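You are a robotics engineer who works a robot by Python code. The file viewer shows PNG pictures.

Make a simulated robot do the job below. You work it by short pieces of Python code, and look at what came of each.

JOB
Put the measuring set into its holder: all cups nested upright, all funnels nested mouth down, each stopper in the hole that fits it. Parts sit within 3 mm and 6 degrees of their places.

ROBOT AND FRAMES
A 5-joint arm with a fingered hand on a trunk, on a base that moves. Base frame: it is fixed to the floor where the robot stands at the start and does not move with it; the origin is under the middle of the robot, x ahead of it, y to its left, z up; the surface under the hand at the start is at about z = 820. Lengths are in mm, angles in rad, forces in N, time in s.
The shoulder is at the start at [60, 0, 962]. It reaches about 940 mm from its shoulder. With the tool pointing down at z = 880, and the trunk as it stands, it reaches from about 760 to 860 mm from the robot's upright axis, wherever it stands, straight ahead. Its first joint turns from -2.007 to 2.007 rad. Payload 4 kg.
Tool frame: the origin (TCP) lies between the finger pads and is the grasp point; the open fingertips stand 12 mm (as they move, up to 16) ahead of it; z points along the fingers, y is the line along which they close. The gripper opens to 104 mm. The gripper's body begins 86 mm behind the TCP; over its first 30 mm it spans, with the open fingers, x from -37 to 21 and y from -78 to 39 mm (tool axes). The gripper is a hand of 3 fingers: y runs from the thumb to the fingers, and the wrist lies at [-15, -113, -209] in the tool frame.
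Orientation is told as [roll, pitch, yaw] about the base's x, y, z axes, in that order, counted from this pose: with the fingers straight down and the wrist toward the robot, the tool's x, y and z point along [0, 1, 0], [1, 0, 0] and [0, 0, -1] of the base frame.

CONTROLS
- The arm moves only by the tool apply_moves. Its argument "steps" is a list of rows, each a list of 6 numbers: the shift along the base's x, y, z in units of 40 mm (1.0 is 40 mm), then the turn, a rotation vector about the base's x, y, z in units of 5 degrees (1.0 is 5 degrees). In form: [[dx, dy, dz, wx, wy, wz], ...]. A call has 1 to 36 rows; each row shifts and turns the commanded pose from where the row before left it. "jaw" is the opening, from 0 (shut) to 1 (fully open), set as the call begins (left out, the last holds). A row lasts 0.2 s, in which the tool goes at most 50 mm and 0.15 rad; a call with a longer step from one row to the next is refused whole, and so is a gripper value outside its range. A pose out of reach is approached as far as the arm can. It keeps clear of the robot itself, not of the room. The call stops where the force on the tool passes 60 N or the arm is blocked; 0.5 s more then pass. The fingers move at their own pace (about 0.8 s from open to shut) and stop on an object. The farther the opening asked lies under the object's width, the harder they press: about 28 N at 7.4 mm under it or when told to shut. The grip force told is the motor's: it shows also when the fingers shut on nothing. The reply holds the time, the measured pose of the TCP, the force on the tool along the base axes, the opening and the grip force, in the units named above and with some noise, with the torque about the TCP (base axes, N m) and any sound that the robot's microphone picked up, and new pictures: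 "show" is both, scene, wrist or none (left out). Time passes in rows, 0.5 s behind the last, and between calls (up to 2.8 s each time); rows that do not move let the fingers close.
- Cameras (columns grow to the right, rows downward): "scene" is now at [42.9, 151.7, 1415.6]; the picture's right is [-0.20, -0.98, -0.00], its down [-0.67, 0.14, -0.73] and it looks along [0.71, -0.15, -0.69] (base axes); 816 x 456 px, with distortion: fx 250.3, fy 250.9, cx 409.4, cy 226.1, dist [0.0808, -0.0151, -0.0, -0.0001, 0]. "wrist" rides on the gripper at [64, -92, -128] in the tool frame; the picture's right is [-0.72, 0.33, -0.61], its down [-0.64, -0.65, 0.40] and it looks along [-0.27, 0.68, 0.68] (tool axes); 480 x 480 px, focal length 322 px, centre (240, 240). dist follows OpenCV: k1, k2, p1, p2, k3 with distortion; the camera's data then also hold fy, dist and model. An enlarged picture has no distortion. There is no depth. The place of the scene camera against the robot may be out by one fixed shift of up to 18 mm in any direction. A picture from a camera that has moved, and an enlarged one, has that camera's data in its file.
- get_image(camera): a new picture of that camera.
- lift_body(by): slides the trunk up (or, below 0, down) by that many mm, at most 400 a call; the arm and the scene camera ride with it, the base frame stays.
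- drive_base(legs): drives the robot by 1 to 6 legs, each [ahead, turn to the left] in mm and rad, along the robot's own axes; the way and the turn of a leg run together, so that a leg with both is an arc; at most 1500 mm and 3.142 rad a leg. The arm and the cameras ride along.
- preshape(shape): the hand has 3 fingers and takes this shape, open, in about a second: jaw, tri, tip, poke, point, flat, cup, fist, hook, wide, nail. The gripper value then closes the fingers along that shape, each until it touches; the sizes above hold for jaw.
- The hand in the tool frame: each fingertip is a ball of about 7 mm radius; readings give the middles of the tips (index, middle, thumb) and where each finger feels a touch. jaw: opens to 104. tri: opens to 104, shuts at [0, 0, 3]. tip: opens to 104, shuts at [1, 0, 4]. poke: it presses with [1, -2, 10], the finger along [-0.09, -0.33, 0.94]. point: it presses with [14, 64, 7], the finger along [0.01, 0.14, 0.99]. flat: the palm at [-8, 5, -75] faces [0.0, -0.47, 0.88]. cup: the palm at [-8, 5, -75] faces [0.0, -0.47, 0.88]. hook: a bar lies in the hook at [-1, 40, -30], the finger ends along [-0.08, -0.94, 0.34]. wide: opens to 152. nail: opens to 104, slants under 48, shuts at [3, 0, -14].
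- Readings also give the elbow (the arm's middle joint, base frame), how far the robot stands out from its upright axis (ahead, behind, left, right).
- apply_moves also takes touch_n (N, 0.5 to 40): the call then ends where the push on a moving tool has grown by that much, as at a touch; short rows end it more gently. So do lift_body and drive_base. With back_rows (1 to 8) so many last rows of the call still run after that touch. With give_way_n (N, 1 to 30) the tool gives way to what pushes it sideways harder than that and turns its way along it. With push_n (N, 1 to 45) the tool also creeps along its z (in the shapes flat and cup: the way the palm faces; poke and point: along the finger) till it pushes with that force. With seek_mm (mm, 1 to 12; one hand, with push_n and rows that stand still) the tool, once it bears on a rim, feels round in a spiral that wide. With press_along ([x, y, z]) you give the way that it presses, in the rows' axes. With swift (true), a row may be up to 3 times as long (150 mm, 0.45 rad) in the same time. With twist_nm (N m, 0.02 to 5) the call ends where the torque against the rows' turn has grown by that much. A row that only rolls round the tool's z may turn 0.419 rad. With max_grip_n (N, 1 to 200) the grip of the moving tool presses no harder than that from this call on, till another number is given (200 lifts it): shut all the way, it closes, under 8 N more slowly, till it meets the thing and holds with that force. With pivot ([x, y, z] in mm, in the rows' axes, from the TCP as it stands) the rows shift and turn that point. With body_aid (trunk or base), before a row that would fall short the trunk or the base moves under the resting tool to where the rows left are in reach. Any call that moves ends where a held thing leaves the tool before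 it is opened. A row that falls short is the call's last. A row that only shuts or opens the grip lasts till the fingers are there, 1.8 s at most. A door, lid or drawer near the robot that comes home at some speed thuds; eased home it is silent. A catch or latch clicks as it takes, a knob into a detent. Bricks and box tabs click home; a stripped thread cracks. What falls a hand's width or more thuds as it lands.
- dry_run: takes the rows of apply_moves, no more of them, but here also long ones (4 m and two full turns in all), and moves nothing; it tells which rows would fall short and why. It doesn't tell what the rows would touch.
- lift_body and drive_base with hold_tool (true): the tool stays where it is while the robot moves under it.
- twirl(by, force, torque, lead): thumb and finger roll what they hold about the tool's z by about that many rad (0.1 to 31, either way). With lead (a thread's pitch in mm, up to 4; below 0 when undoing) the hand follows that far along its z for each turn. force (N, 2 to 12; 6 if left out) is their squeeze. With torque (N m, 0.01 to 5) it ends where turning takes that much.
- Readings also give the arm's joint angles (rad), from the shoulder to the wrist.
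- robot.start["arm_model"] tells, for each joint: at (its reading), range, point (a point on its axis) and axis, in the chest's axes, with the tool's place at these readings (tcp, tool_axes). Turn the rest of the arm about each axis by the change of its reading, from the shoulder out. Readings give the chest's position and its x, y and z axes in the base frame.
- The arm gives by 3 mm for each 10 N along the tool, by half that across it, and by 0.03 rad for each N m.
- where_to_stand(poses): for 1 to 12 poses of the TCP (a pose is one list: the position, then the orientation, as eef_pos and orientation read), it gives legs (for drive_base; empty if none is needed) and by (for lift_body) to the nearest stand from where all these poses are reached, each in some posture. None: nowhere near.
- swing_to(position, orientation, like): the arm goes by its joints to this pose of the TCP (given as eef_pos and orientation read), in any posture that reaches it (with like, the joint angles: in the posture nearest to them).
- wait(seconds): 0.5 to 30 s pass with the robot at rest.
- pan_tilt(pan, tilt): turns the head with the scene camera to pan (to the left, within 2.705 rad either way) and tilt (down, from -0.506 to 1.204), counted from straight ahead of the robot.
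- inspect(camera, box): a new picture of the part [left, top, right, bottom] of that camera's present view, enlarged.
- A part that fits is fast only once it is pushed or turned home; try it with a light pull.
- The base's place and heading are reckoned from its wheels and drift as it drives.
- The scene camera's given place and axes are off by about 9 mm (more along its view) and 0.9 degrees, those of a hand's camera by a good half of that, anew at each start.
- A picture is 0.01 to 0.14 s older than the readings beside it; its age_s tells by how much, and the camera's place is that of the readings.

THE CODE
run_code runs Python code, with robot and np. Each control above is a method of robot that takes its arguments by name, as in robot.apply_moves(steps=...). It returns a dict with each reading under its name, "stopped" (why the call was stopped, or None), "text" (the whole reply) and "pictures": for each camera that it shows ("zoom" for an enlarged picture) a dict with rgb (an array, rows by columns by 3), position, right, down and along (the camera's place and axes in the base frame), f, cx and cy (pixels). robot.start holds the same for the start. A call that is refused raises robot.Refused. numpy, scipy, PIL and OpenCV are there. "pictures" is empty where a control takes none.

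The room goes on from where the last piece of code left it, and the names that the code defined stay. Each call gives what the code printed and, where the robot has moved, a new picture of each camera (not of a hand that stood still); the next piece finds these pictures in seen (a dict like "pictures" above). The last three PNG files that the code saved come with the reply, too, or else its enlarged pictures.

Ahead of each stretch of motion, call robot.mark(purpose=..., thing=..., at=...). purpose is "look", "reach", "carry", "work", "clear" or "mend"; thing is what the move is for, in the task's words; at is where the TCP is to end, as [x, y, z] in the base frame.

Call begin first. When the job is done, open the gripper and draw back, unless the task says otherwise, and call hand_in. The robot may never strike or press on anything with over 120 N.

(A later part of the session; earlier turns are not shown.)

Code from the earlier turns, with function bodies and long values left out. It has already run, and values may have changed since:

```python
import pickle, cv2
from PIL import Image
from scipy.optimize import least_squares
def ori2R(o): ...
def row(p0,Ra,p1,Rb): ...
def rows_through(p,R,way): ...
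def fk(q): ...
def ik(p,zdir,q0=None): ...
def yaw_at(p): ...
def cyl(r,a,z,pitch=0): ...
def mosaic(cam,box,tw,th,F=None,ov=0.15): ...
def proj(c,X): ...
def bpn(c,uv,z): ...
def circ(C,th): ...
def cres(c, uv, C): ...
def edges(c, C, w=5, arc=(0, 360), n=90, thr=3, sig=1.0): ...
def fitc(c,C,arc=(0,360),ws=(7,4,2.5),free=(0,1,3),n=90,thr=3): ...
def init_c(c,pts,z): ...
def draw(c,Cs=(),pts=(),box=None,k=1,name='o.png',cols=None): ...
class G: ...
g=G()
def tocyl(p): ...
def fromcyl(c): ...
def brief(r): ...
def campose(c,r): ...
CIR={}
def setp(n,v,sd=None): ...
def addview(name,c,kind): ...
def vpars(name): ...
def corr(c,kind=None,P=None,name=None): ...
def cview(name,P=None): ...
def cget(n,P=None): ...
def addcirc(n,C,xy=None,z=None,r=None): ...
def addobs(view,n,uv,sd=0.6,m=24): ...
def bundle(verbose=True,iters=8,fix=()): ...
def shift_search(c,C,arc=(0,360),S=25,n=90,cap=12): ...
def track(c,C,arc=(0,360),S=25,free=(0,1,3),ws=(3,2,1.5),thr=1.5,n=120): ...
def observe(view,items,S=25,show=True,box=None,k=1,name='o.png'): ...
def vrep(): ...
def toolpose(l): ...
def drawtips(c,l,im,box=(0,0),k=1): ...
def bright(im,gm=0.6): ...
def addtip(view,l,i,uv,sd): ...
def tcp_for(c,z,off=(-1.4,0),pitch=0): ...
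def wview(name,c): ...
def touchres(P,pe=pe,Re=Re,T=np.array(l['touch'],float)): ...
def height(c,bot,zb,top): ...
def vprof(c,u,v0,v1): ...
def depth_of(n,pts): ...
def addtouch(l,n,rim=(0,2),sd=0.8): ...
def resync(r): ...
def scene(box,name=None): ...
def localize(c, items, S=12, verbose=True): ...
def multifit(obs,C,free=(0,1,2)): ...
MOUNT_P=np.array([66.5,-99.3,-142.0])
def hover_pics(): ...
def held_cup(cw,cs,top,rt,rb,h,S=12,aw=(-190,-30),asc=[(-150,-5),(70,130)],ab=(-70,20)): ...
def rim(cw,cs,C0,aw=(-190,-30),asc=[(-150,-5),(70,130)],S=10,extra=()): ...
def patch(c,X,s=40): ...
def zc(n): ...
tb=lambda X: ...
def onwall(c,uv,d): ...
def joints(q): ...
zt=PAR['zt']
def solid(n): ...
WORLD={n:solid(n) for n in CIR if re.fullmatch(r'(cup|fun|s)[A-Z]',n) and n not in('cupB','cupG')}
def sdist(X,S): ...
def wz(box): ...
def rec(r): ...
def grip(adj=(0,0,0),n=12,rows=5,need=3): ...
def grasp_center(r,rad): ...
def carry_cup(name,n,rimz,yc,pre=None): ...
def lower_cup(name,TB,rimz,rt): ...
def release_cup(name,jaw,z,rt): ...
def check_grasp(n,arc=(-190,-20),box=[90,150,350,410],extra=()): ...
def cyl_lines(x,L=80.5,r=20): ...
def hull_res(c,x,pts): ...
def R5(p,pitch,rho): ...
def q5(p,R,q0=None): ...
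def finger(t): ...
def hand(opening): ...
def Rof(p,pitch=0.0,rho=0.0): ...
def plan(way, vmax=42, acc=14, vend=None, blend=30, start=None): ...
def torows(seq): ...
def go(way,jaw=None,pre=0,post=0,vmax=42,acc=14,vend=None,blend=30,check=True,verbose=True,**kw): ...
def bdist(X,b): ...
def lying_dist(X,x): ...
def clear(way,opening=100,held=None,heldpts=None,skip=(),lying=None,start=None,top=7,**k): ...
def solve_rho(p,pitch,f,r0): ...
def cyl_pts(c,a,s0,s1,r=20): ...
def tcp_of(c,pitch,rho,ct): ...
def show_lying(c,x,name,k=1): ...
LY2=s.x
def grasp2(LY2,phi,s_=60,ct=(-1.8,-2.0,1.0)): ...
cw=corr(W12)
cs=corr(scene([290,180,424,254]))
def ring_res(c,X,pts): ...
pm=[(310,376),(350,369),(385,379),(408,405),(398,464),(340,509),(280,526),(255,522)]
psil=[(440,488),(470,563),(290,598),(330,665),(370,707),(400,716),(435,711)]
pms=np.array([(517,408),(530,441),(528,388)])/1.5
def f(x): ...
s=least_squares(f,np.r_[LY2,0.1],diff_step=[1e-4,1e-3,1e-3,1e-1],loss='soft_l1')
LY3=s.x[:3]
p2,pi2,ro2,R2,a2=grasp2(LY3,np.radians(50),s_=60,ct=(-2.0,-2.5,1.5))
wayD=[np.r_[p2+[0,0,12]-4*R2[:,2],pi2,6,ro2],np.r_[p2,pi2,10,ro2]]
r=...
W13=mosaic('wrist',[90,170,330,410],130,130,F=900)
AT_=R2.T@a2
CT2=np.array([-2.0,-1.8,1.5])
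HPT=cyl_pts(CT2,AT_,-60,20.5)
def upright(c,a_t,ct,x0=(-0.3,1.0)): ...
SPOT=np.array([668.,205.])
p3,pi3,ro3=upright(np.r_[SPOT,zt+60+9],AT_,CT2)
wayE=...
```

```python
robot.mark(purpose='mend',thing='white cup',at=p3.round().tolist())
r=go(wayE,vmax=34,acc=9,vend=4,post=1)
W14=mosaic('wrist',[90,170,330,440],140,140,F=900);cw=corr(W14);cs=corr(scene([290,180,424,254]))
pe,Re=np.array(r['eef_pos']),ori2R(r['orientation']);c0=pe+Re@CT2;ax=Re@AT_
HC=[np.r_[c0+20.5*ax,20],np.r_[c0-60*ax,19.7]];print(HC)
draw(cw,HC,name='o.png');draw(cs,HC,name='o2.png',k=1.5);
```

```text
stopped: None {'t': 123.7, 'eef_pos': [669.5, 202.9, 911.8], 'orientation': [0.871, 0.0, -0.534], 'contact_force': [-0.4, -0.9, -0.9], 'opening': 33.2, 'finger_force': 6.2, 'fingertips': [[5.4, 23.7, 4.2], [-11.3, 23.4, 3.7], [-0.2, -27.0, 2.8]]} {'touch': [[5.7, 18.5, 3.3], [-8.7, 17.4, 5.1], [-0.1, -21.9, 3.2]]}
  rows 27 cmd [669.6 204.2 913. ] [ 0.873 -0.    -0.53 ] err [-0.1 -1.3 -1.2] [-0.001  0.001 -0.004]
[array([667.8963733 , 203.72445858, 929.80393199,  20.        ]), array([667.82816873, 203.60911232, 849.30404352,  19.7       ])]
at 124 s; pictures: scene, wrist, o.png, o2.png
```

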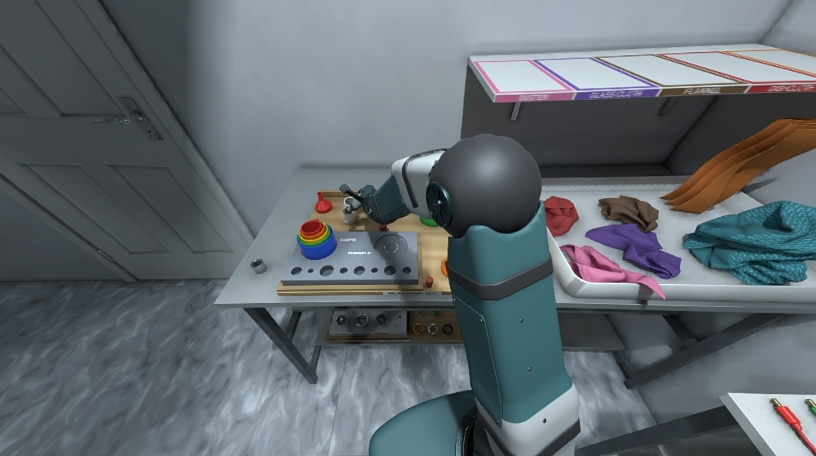

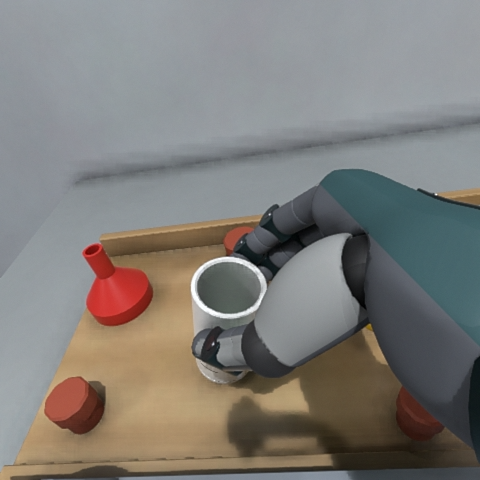

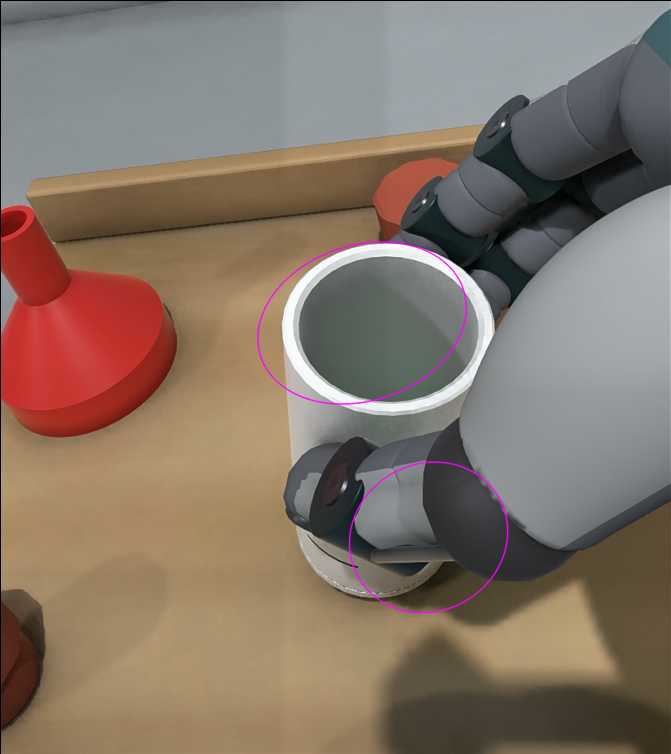

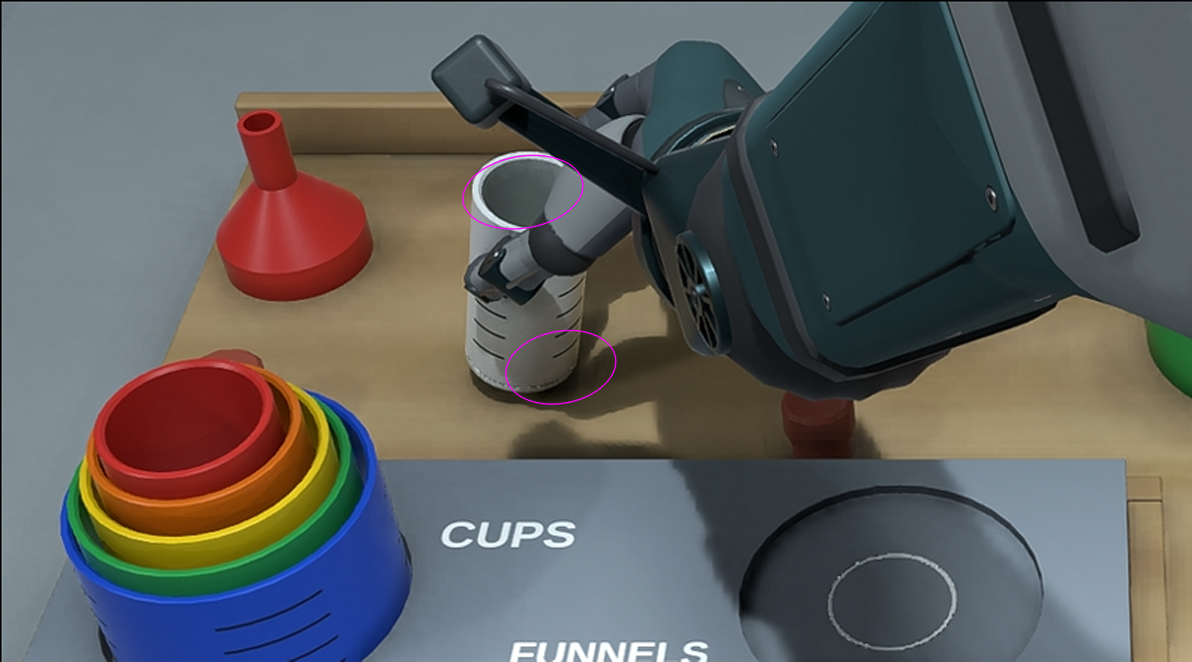

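```python
def cyl3(x,L=80.5,r=20):
    a=np.array([x[3],x[4],1.]);a/=np.linalg.norm(a);u=np.cross(a,[1,0,0]);u/=np.linalg.norm(u);v=np.cross(a,u);th=np.linspace(0,2*np.pi,140)
    ring=np.outer(np.cos(th),u)+np.outer(np.sin(th),v);return x[:3]+r*ring,x[:3]-L*a+(r-.3)*ring,a
def hull3(c,x,pts):
    A,B,_=cyl3(x);h=cv2.convexHull(proj(c,np.r_[A,B]).astype(np.float32));return [cv2.pointPolygonTest(h,(float(p[0]),float(p[1])),True) for p in pts]
rw=[(282,325),(301,275),(340,250),(385,242),(440,257),(480,290),(494,325),(440,406),(390,415),(330,400),(292,362)]
bw=[(298,540),(320,578),(370,598),(420,586),(438,572),(288,400),(291,460)]
rs_=np.array([(472,195),(490,163),(530,151),(560,156),(490,222),(520,231)])/1.5;bs=np.array([(466,360),(485,383),(520,393),(560,383),(580,355),(469,240),(585,290)])/1.5
def f(x): return np.r_[ring_res(cw,cyl3(x)[0],rw),hull3(cw,x,bw),2*np.array(ring_res(cs,cyl3(x)[0],rs_)),2*np.array(hull3(cs,x,bs))]
s=least_squares(f,[666,200,930,-0.12,-0.2],diff_step=[1e-4,3e-4,1e-4,1e-2,1e-2],loss='soft_l1');print(s.x,s.fun.round(1))
A,B,ax=cyl3(s.x);print('tilt',np.degrees(np.arccos(ax[2])),'lowest',B[:,2].min()-zt)
AT3=Re.T@ax;BASE_T=Re.T@(s.x[:3]-80.5*ax-pe);print('axis in tool',AT3,np.degrees(np.arccos(-AT3[2])),'base in tool',BASE_T)
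ims=[]
for c,k in((cw,1),(cs,1.5)):
    im=cv2.resize(c['rgb'],None,fx=k,fy=k)
    for X in(A,B): cv2.polylines(im,[((proj(c,X)+.5)*k*16).astype(np.int32)],True,(255,0,255),1,cv2.LINE_AA,4)
    ims.append(im[:650,200:700])
Image.fromarray(np.hstack(ims)).save('o.png')
```

```text
[664.63073855 198.90745531 930.03625621  -0.11683843  -0.21467401] [ 2.4  0.4  0.8  0.7  3.1  2.2  0.6 -0.9  0.1  0.5  2.5  1.4  0.5  0.6 -1.6 -3.3  3.   1.5 -5.5 -3.  -3.5 -2.9 -3.6  3.2 -4.6 -0.9  2.8  5.1  0.7 -6.3  3.5]
tilt 13.734395305810233 lowest 5.6079200377056395
axis in tool [ 0.59028303  0.00844438 -0.80715217] 36.1813830174258 base in tool [-37.37719461  -2.83899823  48.70561337]
at 124 s; pictures: o.png
```

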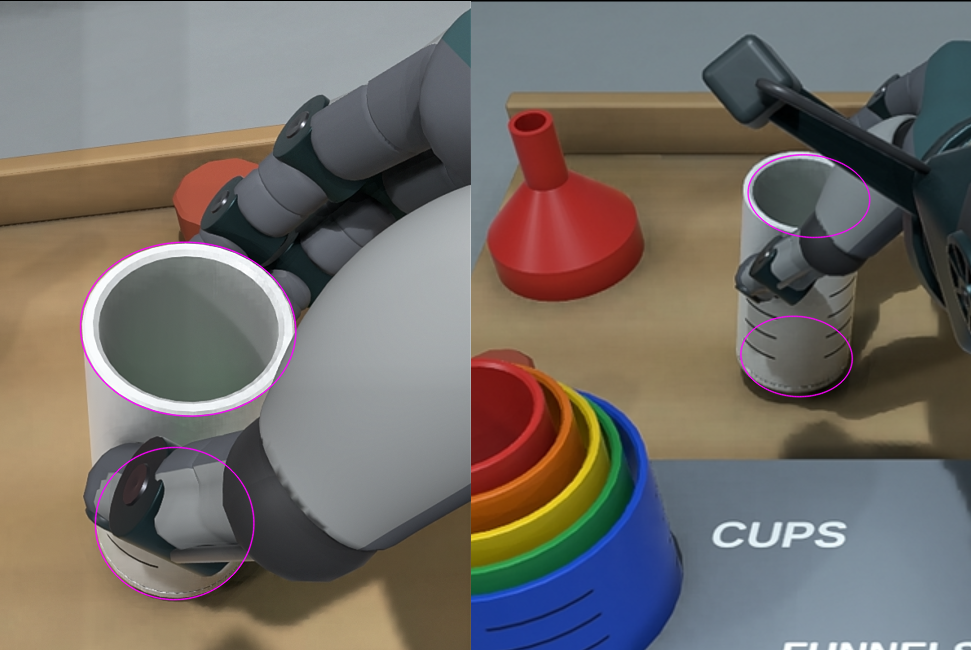

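```python
a_=AT3+np.array([-0.015,0,0]);a_/=np.linalg.norm(a_)
SPOT=np.array([670.,208.])
p4,pi4,ro4=upright(np.r_[SPOT,zt+4.5],a_,BASE_T);print(p4,pi4,ro4)
HPT=cyl_pts(BASE_T,AT3,0,80.5)
clear([np.r_[p4,pi4,10,ro4]],35,heldpts=HPT,vmax=30,acc=10)
robot.mark(purpose='mend',thing='white cup',at=(p4-[0,0,4.5]).round().tolist())
r=go([np.r_[p4,pi4,10,ro4]],vmax=30,acc=10,vend=5)
r=go([np.r_[p4-[0,0,8],pi4,10,ro4]],vmax=2.0,acc=3,vend=2,touch_n=2.5)
W14=mosaic('wrist',[90,170,330,440],140,140,F=900);cw=corr(W14);cs=corr(scene([290,180,424,254]))
HC=[np.r_[SPOT,zt+80.5,20],np.r_[SPOT,zt,19.7]]
Image.fromarray(np.hstack([draw(cw,HC,name=None)[:650,150:650],draw(cs,HC,name=None,k=1.5)[:650,200:700]])).save('o.png')
```

```text
[672.95464426 209.15673434 907.43141156] -0.22373160201351258 0.8627973184681835
clearance {'held/tray': 4.3, 'held/strip': 36.9, 'finger/funY': 46.0, 'tip/tray': 49.6, 'held/holder': 50.6, 'tip/holder': 53.0, 'tip/strip': 57.9} rows 7 joint margin [1.68 0.71 0.6  1.76 1.9 ]
stopped: None {'t': 125.5, 'eef_pos': [674.4, 207.7, 906.4], 'orientation': [0.617, -0.007, -0.379], 'contact_force': [-0.3, -0.3, -0.6], 'opening': 34.5, 'finger_force': 5.8, 'fingertips': [[5.4, 23.7, 4.2], [-11.3, 23.4, 3.7], [1.0, -27.2, 2.5]]} {'touch': [[4.7, 17.9, 3.5], [-8.8, 17.6, 5.3], [1.7, -20.3, 3.2]]}
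  rows 7 cmd [673.  209.2 907.4] [ 0.619 -0.009 -0.379] err [ 1.4 -1.5 -1. ] [-0.001  0.002  0.   ]
stopped: stopped in row 4: the force on the tool changed by as much as was asked; the commanded pose now lies on the row's line, as far along as the tool got {'t': 126.9, 'eef_pos': [673.3, 208.8, 904.6], 'orientation': [0.619, -0.009, -0.381], 'contact_force': [-0.4, 0.2, 0.2], 'opening': 34.4, 'finger_force': 5.9, 'fingertips': [[5.4, 23.7, 4.2], [-11.3, 23.4, 3.7], [-0.5, -26.5, 3.3]]} {'touch': [[5.3, 18.2, 3.5], [-9.1, 18.1, 4.8], [-0.3, -20.6, 2.6]]}
  rows 5 cmd [673.  209.2 904.6] [ 0.619 -0.009 -0.379] err [ 0.3 -0.4  0. ] [-0.    -0.    -0.002]
at 127 s; pictures: scene, wrist, o.png
```

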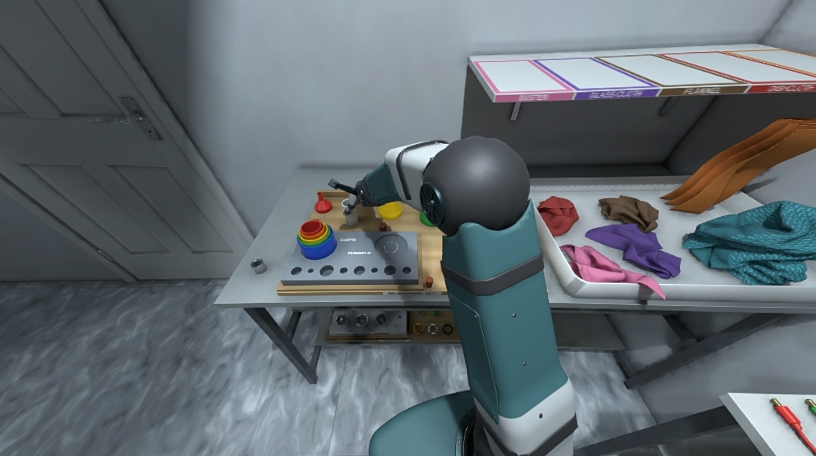

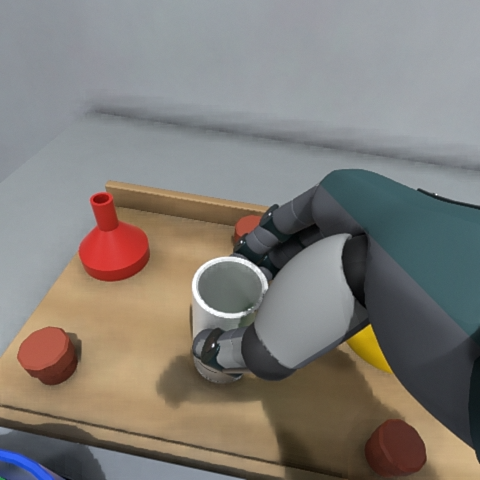

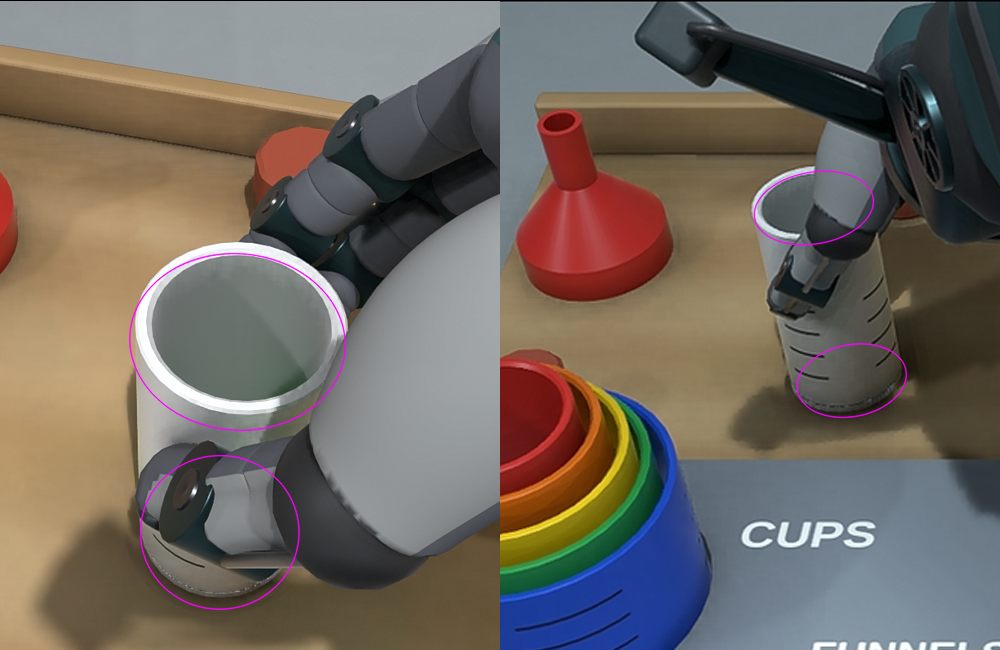

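```python
robot.mark(purpose='mend',thing='white cup',at=g.p.round().tolist())
r=go([],pre=1,jaw=0.64)
cw=corr(mosaic('wrist',[150,220,290,400],140,140,F=900));cs=corr(scene([290,180,424,254]))
C0=np.r_[SPOT+[1.5,1.5],zt+80.5,20]
Ca,ua,_=track(cw,C0,[(-200,60)],14);Cb,ub,_=track(cs,np.r_[C0[:2],zt,19.7],(-70,70),8,free=(0,1));print(Ca,Cb)
CW=np.r_[(Ca[:2]+Cb[:2])/2,zt+80.5,20]
for k,v in zip(CIR['cupW'][:2],CW): pass
addcirc('cupW2',CW);WORLD['cupW2']=solid('cupW2')
tgt=tcp_for(CW,CW[2]-7.0,(-2.0,-1.5))
wayF=[np.r_[tgt,0,10,0]]
m=clear(wayF,66,vmax=34,acc=10)
Image.fromarray(np.hstack([cv2.resize(draw(cw,[Ca],[ua],name=None),None,fx=1.3,fy=1.3)[:620],draw(cs,[Cb],[ub],name=None,k=1.5)[:620,200:700]])).save('o.png')
```

```text
stopped: None {'t': 128.0, 'eef_pos': [673.4, 208.8, 904.2], 'orientation': [0.619, -0.007, -0.381], 'contact_force': [-0.7, -0.7, -0.3], 'opening': 65.3, 'finger_force': 0.1, 'fingertips': [[6.1, 40.3, 4.6], [-10.9, 40.2, 4.4], [0.4, -41.1, 2.5]]} {'mean force': [-0.2, -0.07, 0.19]}
  rows 1 cmd [673.  209.2 904.6] [ 0.619 -0.009 -0.379] err [ 0.4 -0.4 -0.4] [ 0.     0.001 -0.002]
[672.82902314 207.74112258 922.05321181  20.01160486] [673.11943376 209.46310247 841.55321181  19.7       ]
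clearance {'tip/cupW2': 11.6, 'tip/holder': 39.0, 'tip/tray': 46.9, 'tip/strip': 48.1, 'tip/sB': 49.0, 'thumb/nest': 55.2, 'finger/funY': 56.2} rows 13 joint margin [1.65 0.74 0.75 1.52 2.14]
at 128 s; pictures: scene, wrist, o.png
```

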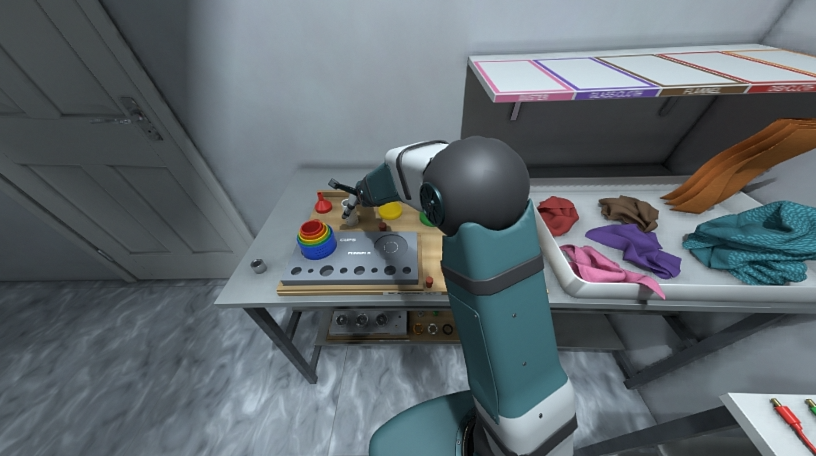

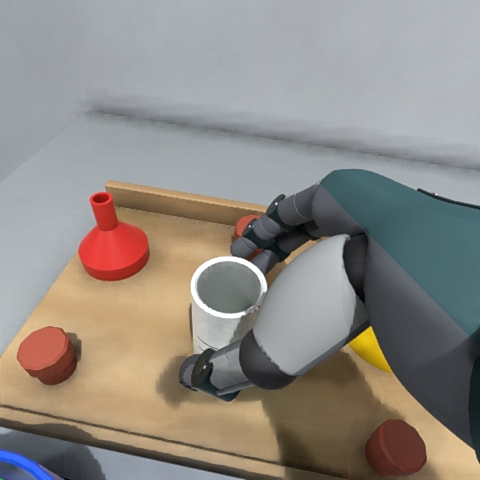

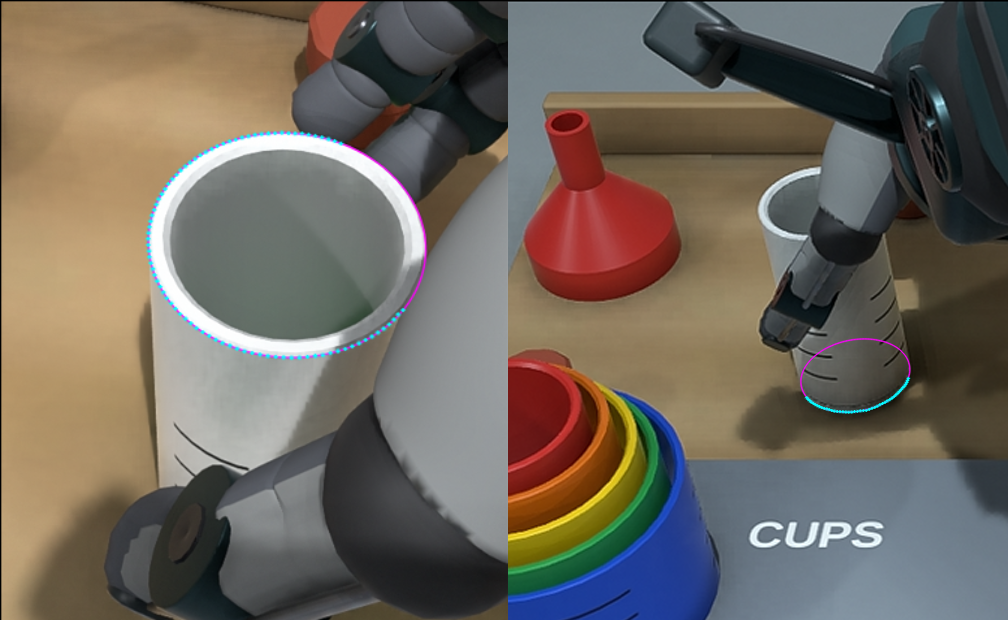

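```python
robot.mark(purpose='mend',thing='white cup',at=tgt.round().tolist())
r=go(wayF,vmax=34,acc=10,vend=4)
C=check_grasp('cupW2');
```

```text
stopped: None {'t': 131.1, 'eef_pos': [674.1, 209.5, 915.2], 'orientation': [0.001, -0.002, 0.304], 'contact_force': [-0.8, 0.6, -0.5], 'opening': 65.5, 'finger_force': 0.1, 'fingertips': [[6.1, 40.3, 4.6], [-10.9, 40.2, 4.4], [0.4, -41.1, 2.5]]} {}
  rows 13 cmd [673.8 211.  915.1] [0.    0.    0.308] err [ 0.3 -1.5  0.1] [ 0.002 -0.002 -0.004]
seen [672.5 209.4 922.1  20. ] map [673.  208.6 922.1  20. ] in tool by map [-0.5 -1.3 -6.9] by camera [ 0.4 -1.3 -5.6]
at 131 s; pictures: scene, wrist, o.png
```

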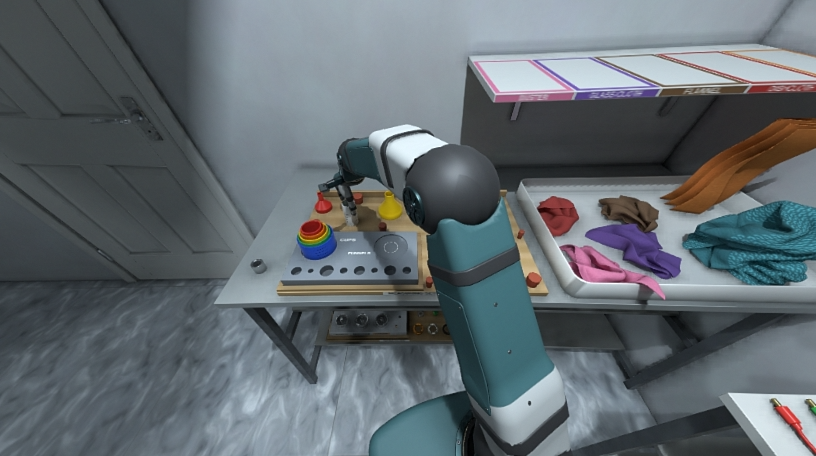

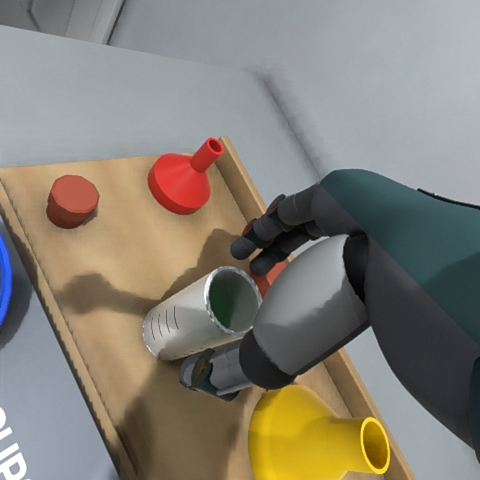

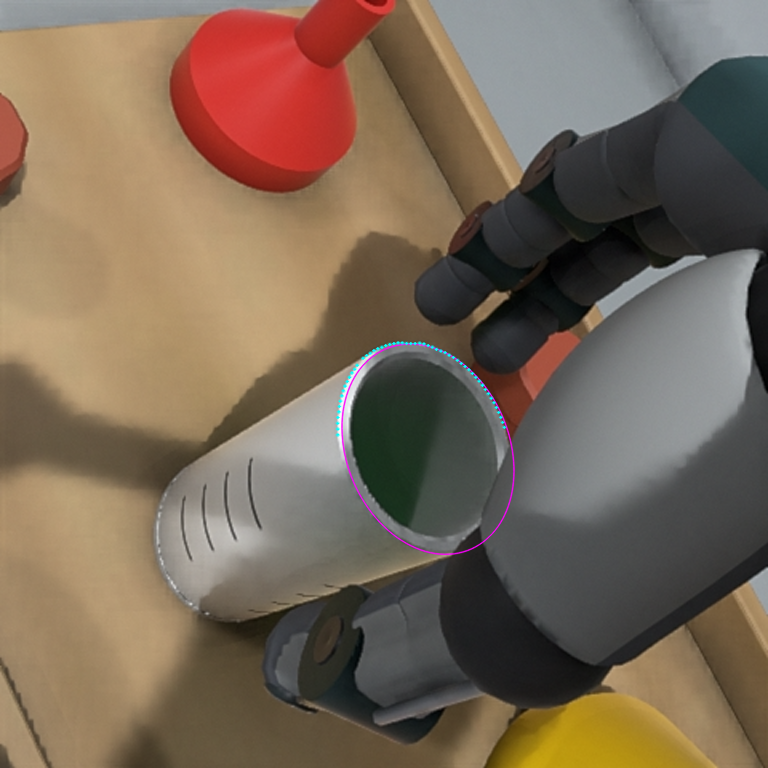

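```python
r=grip((-0.4,1.2,0),n=6)
def rel(C0,arc=(-190,-20),box=[170,235,290,355],S=8):
    z=corr(wz(box));l=g.log[-1];pe,Re=np.array(l['eef_pos']),ori2R(l['orientation'])
    C=np.r_[z['position']+Re@(np.array(C0[:3])-MOUNT_P),C0[3]]
    C,uv,e=track(z,C,arc,S*2,free=(0,1,2));T=Re.T@(C[:3]-z['position'])+MOUNT_P
    print('   rim in tool',T.round(2),'px',proj(z,C[:3])[0].round(1),round(e,2));return z,C,uv
z0,C,uv=rel([-1.5,-1.3,-6.3,20])
robot.mark(purpose='mend',thing='white cup',at=(g.p+[0,0,6]).round().tolist())
r=go([g.p+[0,0,6]],vmax=6,acc=4,post=6)
z1,C1,uv1=rel([-1.5,-1.3,-6.3,20])
Image.fromarray(np.hstack([draw(z0,[C],[uv],name=None),draw(z1,[C1],[uv1],name=None)])).save('o.png')
```

```text
stopped: None {'t': 132.8, 'eef_pos': [673.8, 211.1, 915.1], 'orientation': [0.001, -0.001, 0.305], 'contact_force': [-0.3, -0.2, -0.4], 'opening': 32.6, 'finger_force': 6.0, 'fingertips': [[6.4, 22.8, 4.8], [-11.2, 20.8, 4.4], [0.0, -27.0, 3.3]]} {'mean force': [0.06, 0.3, 0.07], 'touch': [[5.3, 18.1, 3.4], [-9.1, 15.5, 3.5], [1.0, -21.6, 2.7]]}
  rows 6 cmd [673.4 212.2 915.1] [0.   0.   0.31] err [ 0.4 -1.1  0. ] [ 0.001 -0.001 -0.005]
   rim in tool [-0.83 -1.73 -6.23] px [267.1 265.2] 0.23
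stopped: None {'t': 134.7, 'eef_pos': [674.2, 211.4, 922.3], 'orientation': [0.002, 0.0, 0.302], 'contact_force': [0.8, -0.7, -0.5], 'opening': 30.8, 'finger_force': 6.0, 'fingertips': [[6.1, 20.9, 3.6], [-11.2, 20.4, 5.4], [0.0, -27.8, 2.9]]} {'mean force': [-0.11, 0.06, -0.64], 'touch': [[4.9, 16.5, 3.7], [-10.1, 14.8, 5.0], [-0.4, -22.6, 3.1]]}
  rows 9 cmd [673.4 212.2 921.1] [0.   0.   0.31] err [ 0.8 -0.8  1.2] [ 0.002  0.001 -0.008]
   rim in tool [-1.05 -1.74 -6.35] px [265.4 271.6] 0.2
at 135 s; pictures: scene, wrist, o.png
```

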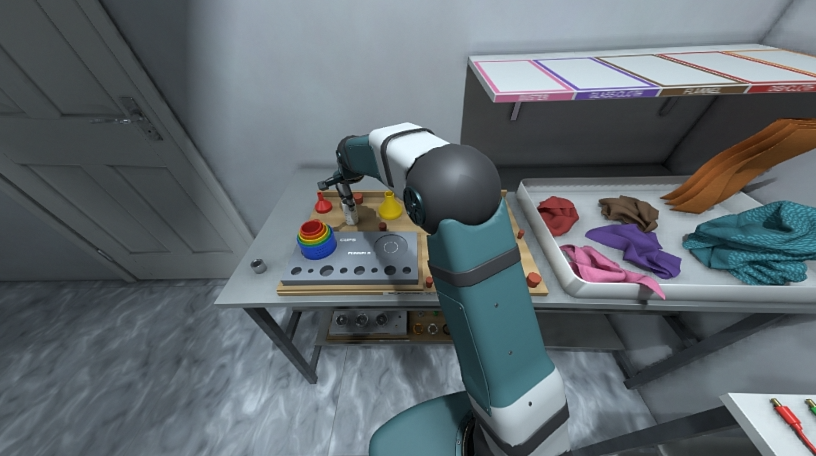

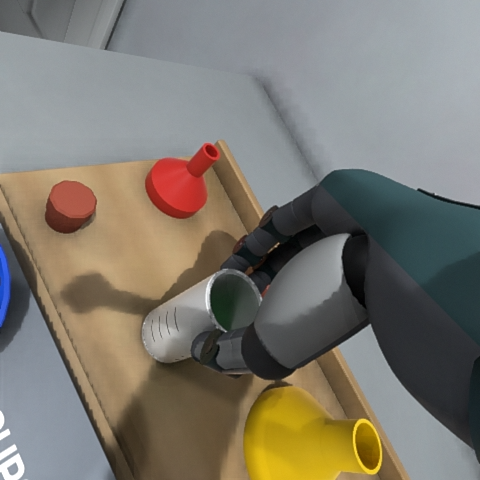

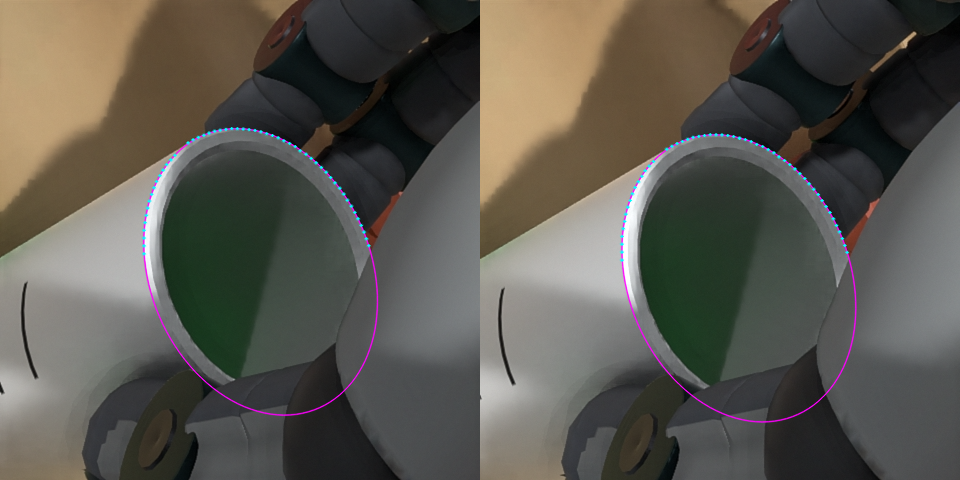

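```python
WORLD.pop('cupW2');NEST=np.array([556.4,300.5]);dz=74.2;yc=-3.0
tgt=tcp_for(NEST,949.3+dz+6,(-1.5,yc));tgt[:2]+=[-0.6,1.2]
way=[np.r_[g.p[:2],1036,0,50],np.r_[tgt[:2],1036,0,8],tgt]
m=clear(way,34,held=[(dz,20),(dz-20,20),(dz-40,20)],vmax=36,acc=9)
robot.mark(purpose='carry',thing='white cup',at=[round(tgt[0]),round(tgt[1]),962])
r=go(way,vmax=36,acc=9,vend=4)
if not r['stopped']:
    W,S=hover_pics();g.cs=corr(S);g.cw=localize(W,['h1','h2','h3'],verbose=False)
    pe,Re=np.array(r['eef_pos']),ori2R(r['orientation'])
    TB=held_cup(g.cw,g.cs,pe+Re@[-1.5,yc,-6.3],20,19.7,80.5,asc=[(-110,-5),(50,100)])
    print('in tool',(Re.T@(TB[0][:3]-pe)).round(1),(Re.T@(TB[1][:3]-pe)).round(1))
```

```text
clearance {'held/tray': 5.3, 'held/nest': 6.1, 'held/strip': 39.2, 'held/holder': 52.9, 'tip/holder': 63.4, 'held/sB': 68.1, 'tip/tray': 68.7} rows 12 joint margin [1.43 0.55 1.01 1.23 3.  ]
stopped: None {'t': 137.5, 'eef_pos': [558.3, 303.2, 1029.2], 'orientation': [0.001, 0.006, 0.518], 'contact_force': [0.5, -0.2, -0.7], 'opening': 30.8, 'finger_force': 6.1, 'fingertips': [[6.1, 20.9, 3.6], [-11.2, 20.4, 5.4], [-1.3, -28.2, 2.5]]} {'touch': [[5.3, 16.1, 3.5], [-9.1, 15.2, 5.4], [-0.3, -21.5, 3.0]]}
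  rows 12 cmd [ 557.7  304.5 1029.5] [0.    0.    0.523] err [ 0.6 -1.3 -0.3] [-0.002  0.006 -0.005]
top [ 556.2  300.5 1037.2   20. ] 0.06 each [ 557.7  300.7 1035.5   20. ] [ 558.6  301.3 1035.5   20.1] 
base [555.7 301.2 956.7  19.7] 0.11 each [555.6 301.4 956.7  19.7] [555.9 301.  956.7  19.7]
in tool [-1.3 -3.2 -8. ] [-0.5 -2.8 72.5]
at 138 s; pictures: scene, wrist, o.png
```

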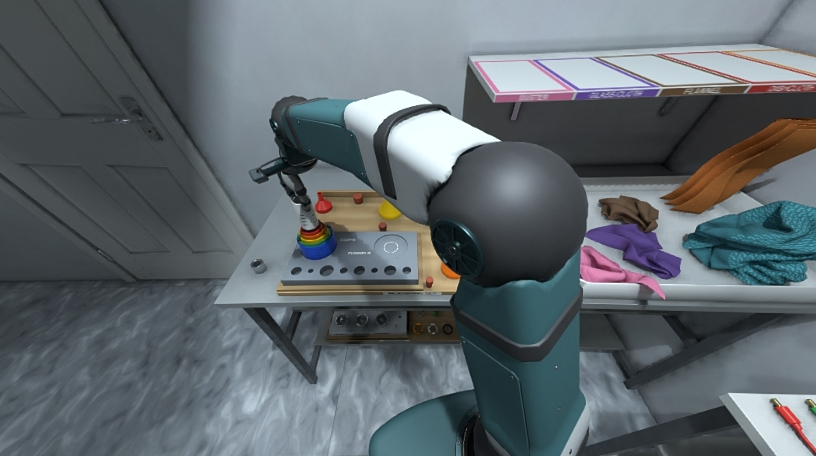

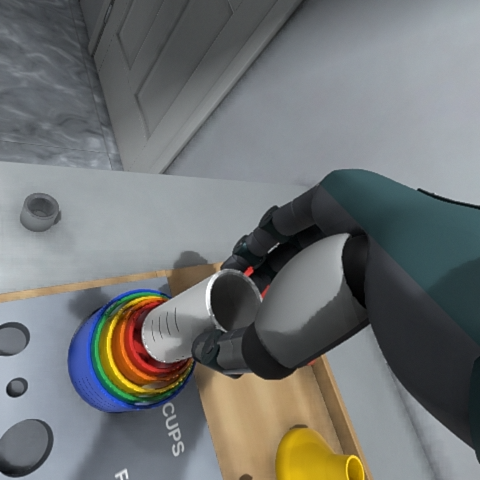

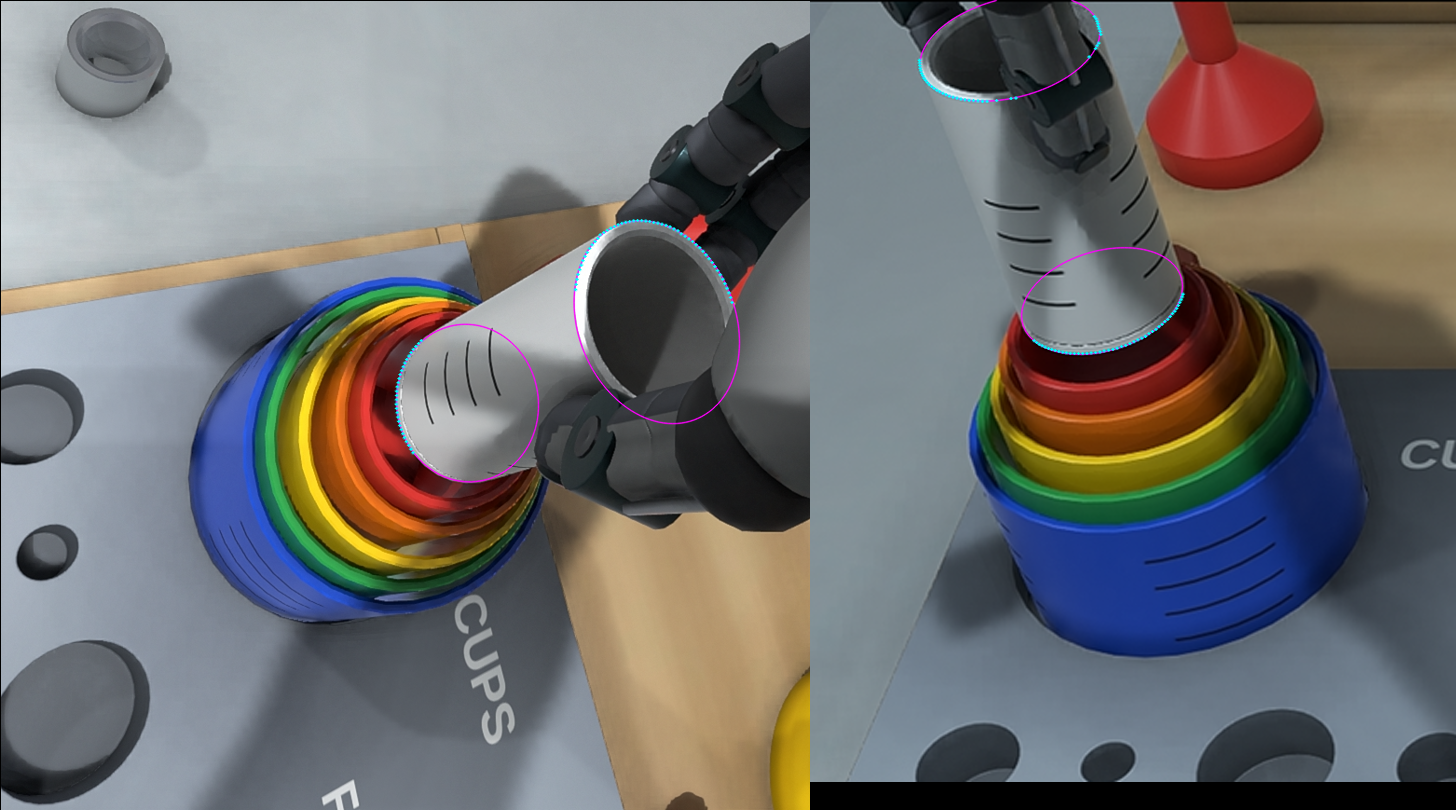

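```python
NEST=np.array([556.4,300.2])
T=lower_cup('white cup',TB,949.8,20)
```

```text
stopped: None {'t': 140.9, 'eef_pos': [559.9, 303.4, 961.9], 'orientation': [0.0, 0.004, 0.518], 'contact_force': [-0.1, 0.1, 1.8], 'opening': 32.3, 'finger_force': 5.5, 'fingertips': [[6.1, 20.9, 3.6], [-12.0, 20.6, 3.9], [0.0, -28.1, 2.9]]} {'touch': [[5.7, 17.7, 4.3], [-8.6, 15.7, 7.8], [-0.7, -21.7, 2.7]]}
  rows 15 cmd [558.2 303.7 961.6] [0.    0.    0.522] err [ 1.7 -0.3  0.3] [-0.002  0.003 -0.004]
by readings [557.8 300.7 969.9]
rim [557.2 300.8 969.6  20. ] 0.08 each [557.  301.2 969.9  19.6] [556.9 300.7 969.9  19.9]
at 141 s; pictures: scene, wrist, o.png
```

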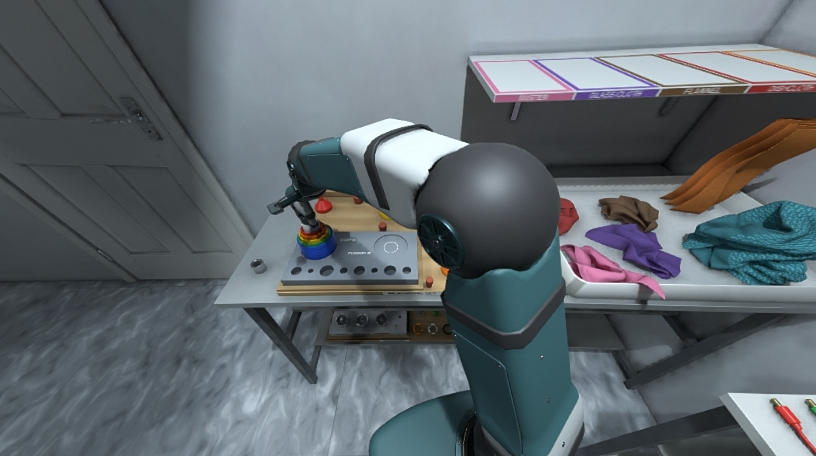

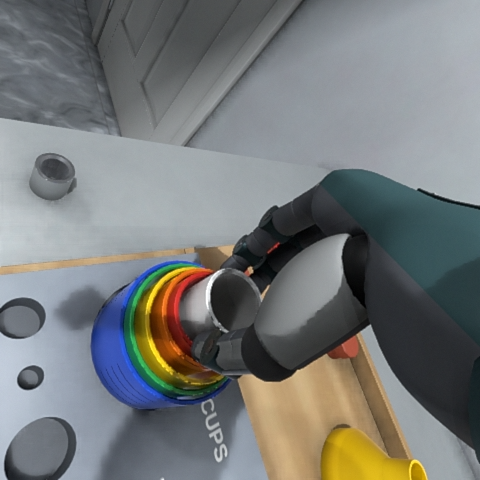

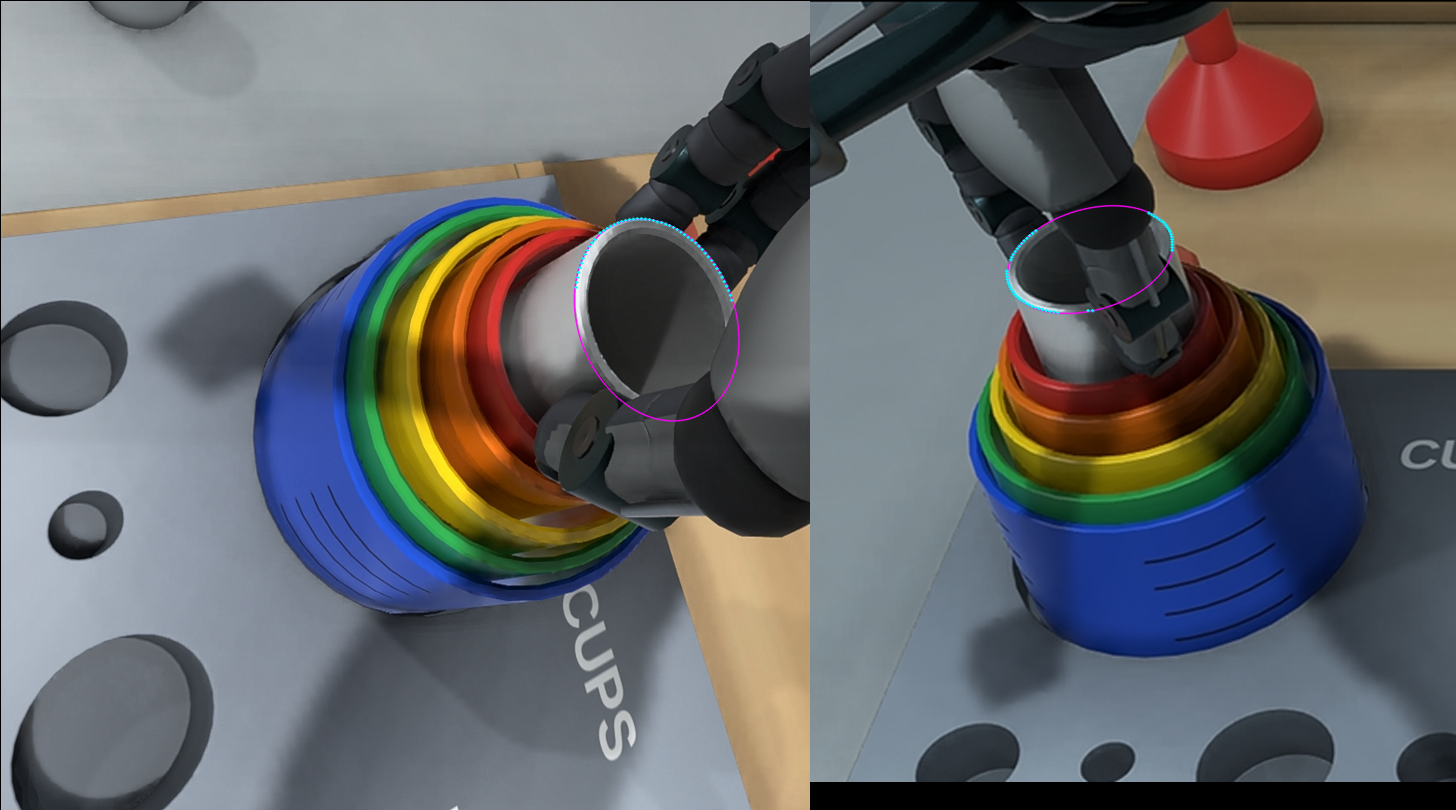

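```python
robot.mark(purpose='clear',thing='white cup',at=(g.p+[0,0,1.3]).round().tolist())
r=go([g.p+[0,0,1.3]],jaw=0.55,post=1,check=False)
W,S=hover_pics();g.cs=corr(S);g.cw=localize(W,['h1','h2','h3'],verbose=False)
nW=rim(g.cw,g.cs,np.r_[NEST,957,20],S=14,extra=[cget('nR'),cget('nO')])
```

```text
stopped: None {'t': 141.8, 'eef_pos': [559.8, 303.0, 961.5], 'orientation': [0.0, 0.004, 0.518], 'contact_force': [0.8, 0.3, -0.2], 'opening': 54.8, 'finger_force': 0.1, 'fingertips': [[6.6, 33.9, 4.3], [-12.1, 36.0, 4.5], [-0.5, -38.1, 3.3]]} {}
  rows 2 cmd [558.2 303.7 962.9] [0.    0.    0.522] err [ 1.6 -0.7 -1.4] [-0.002  0.003 -0.004]
rim [556.9 300.2 957.7  20. ] 0.06 each [557.5 300.3 957.   20. ] [557.8 300.5 957.   20. ]
at 142 s; pictures: scene, wrist, o.png
```

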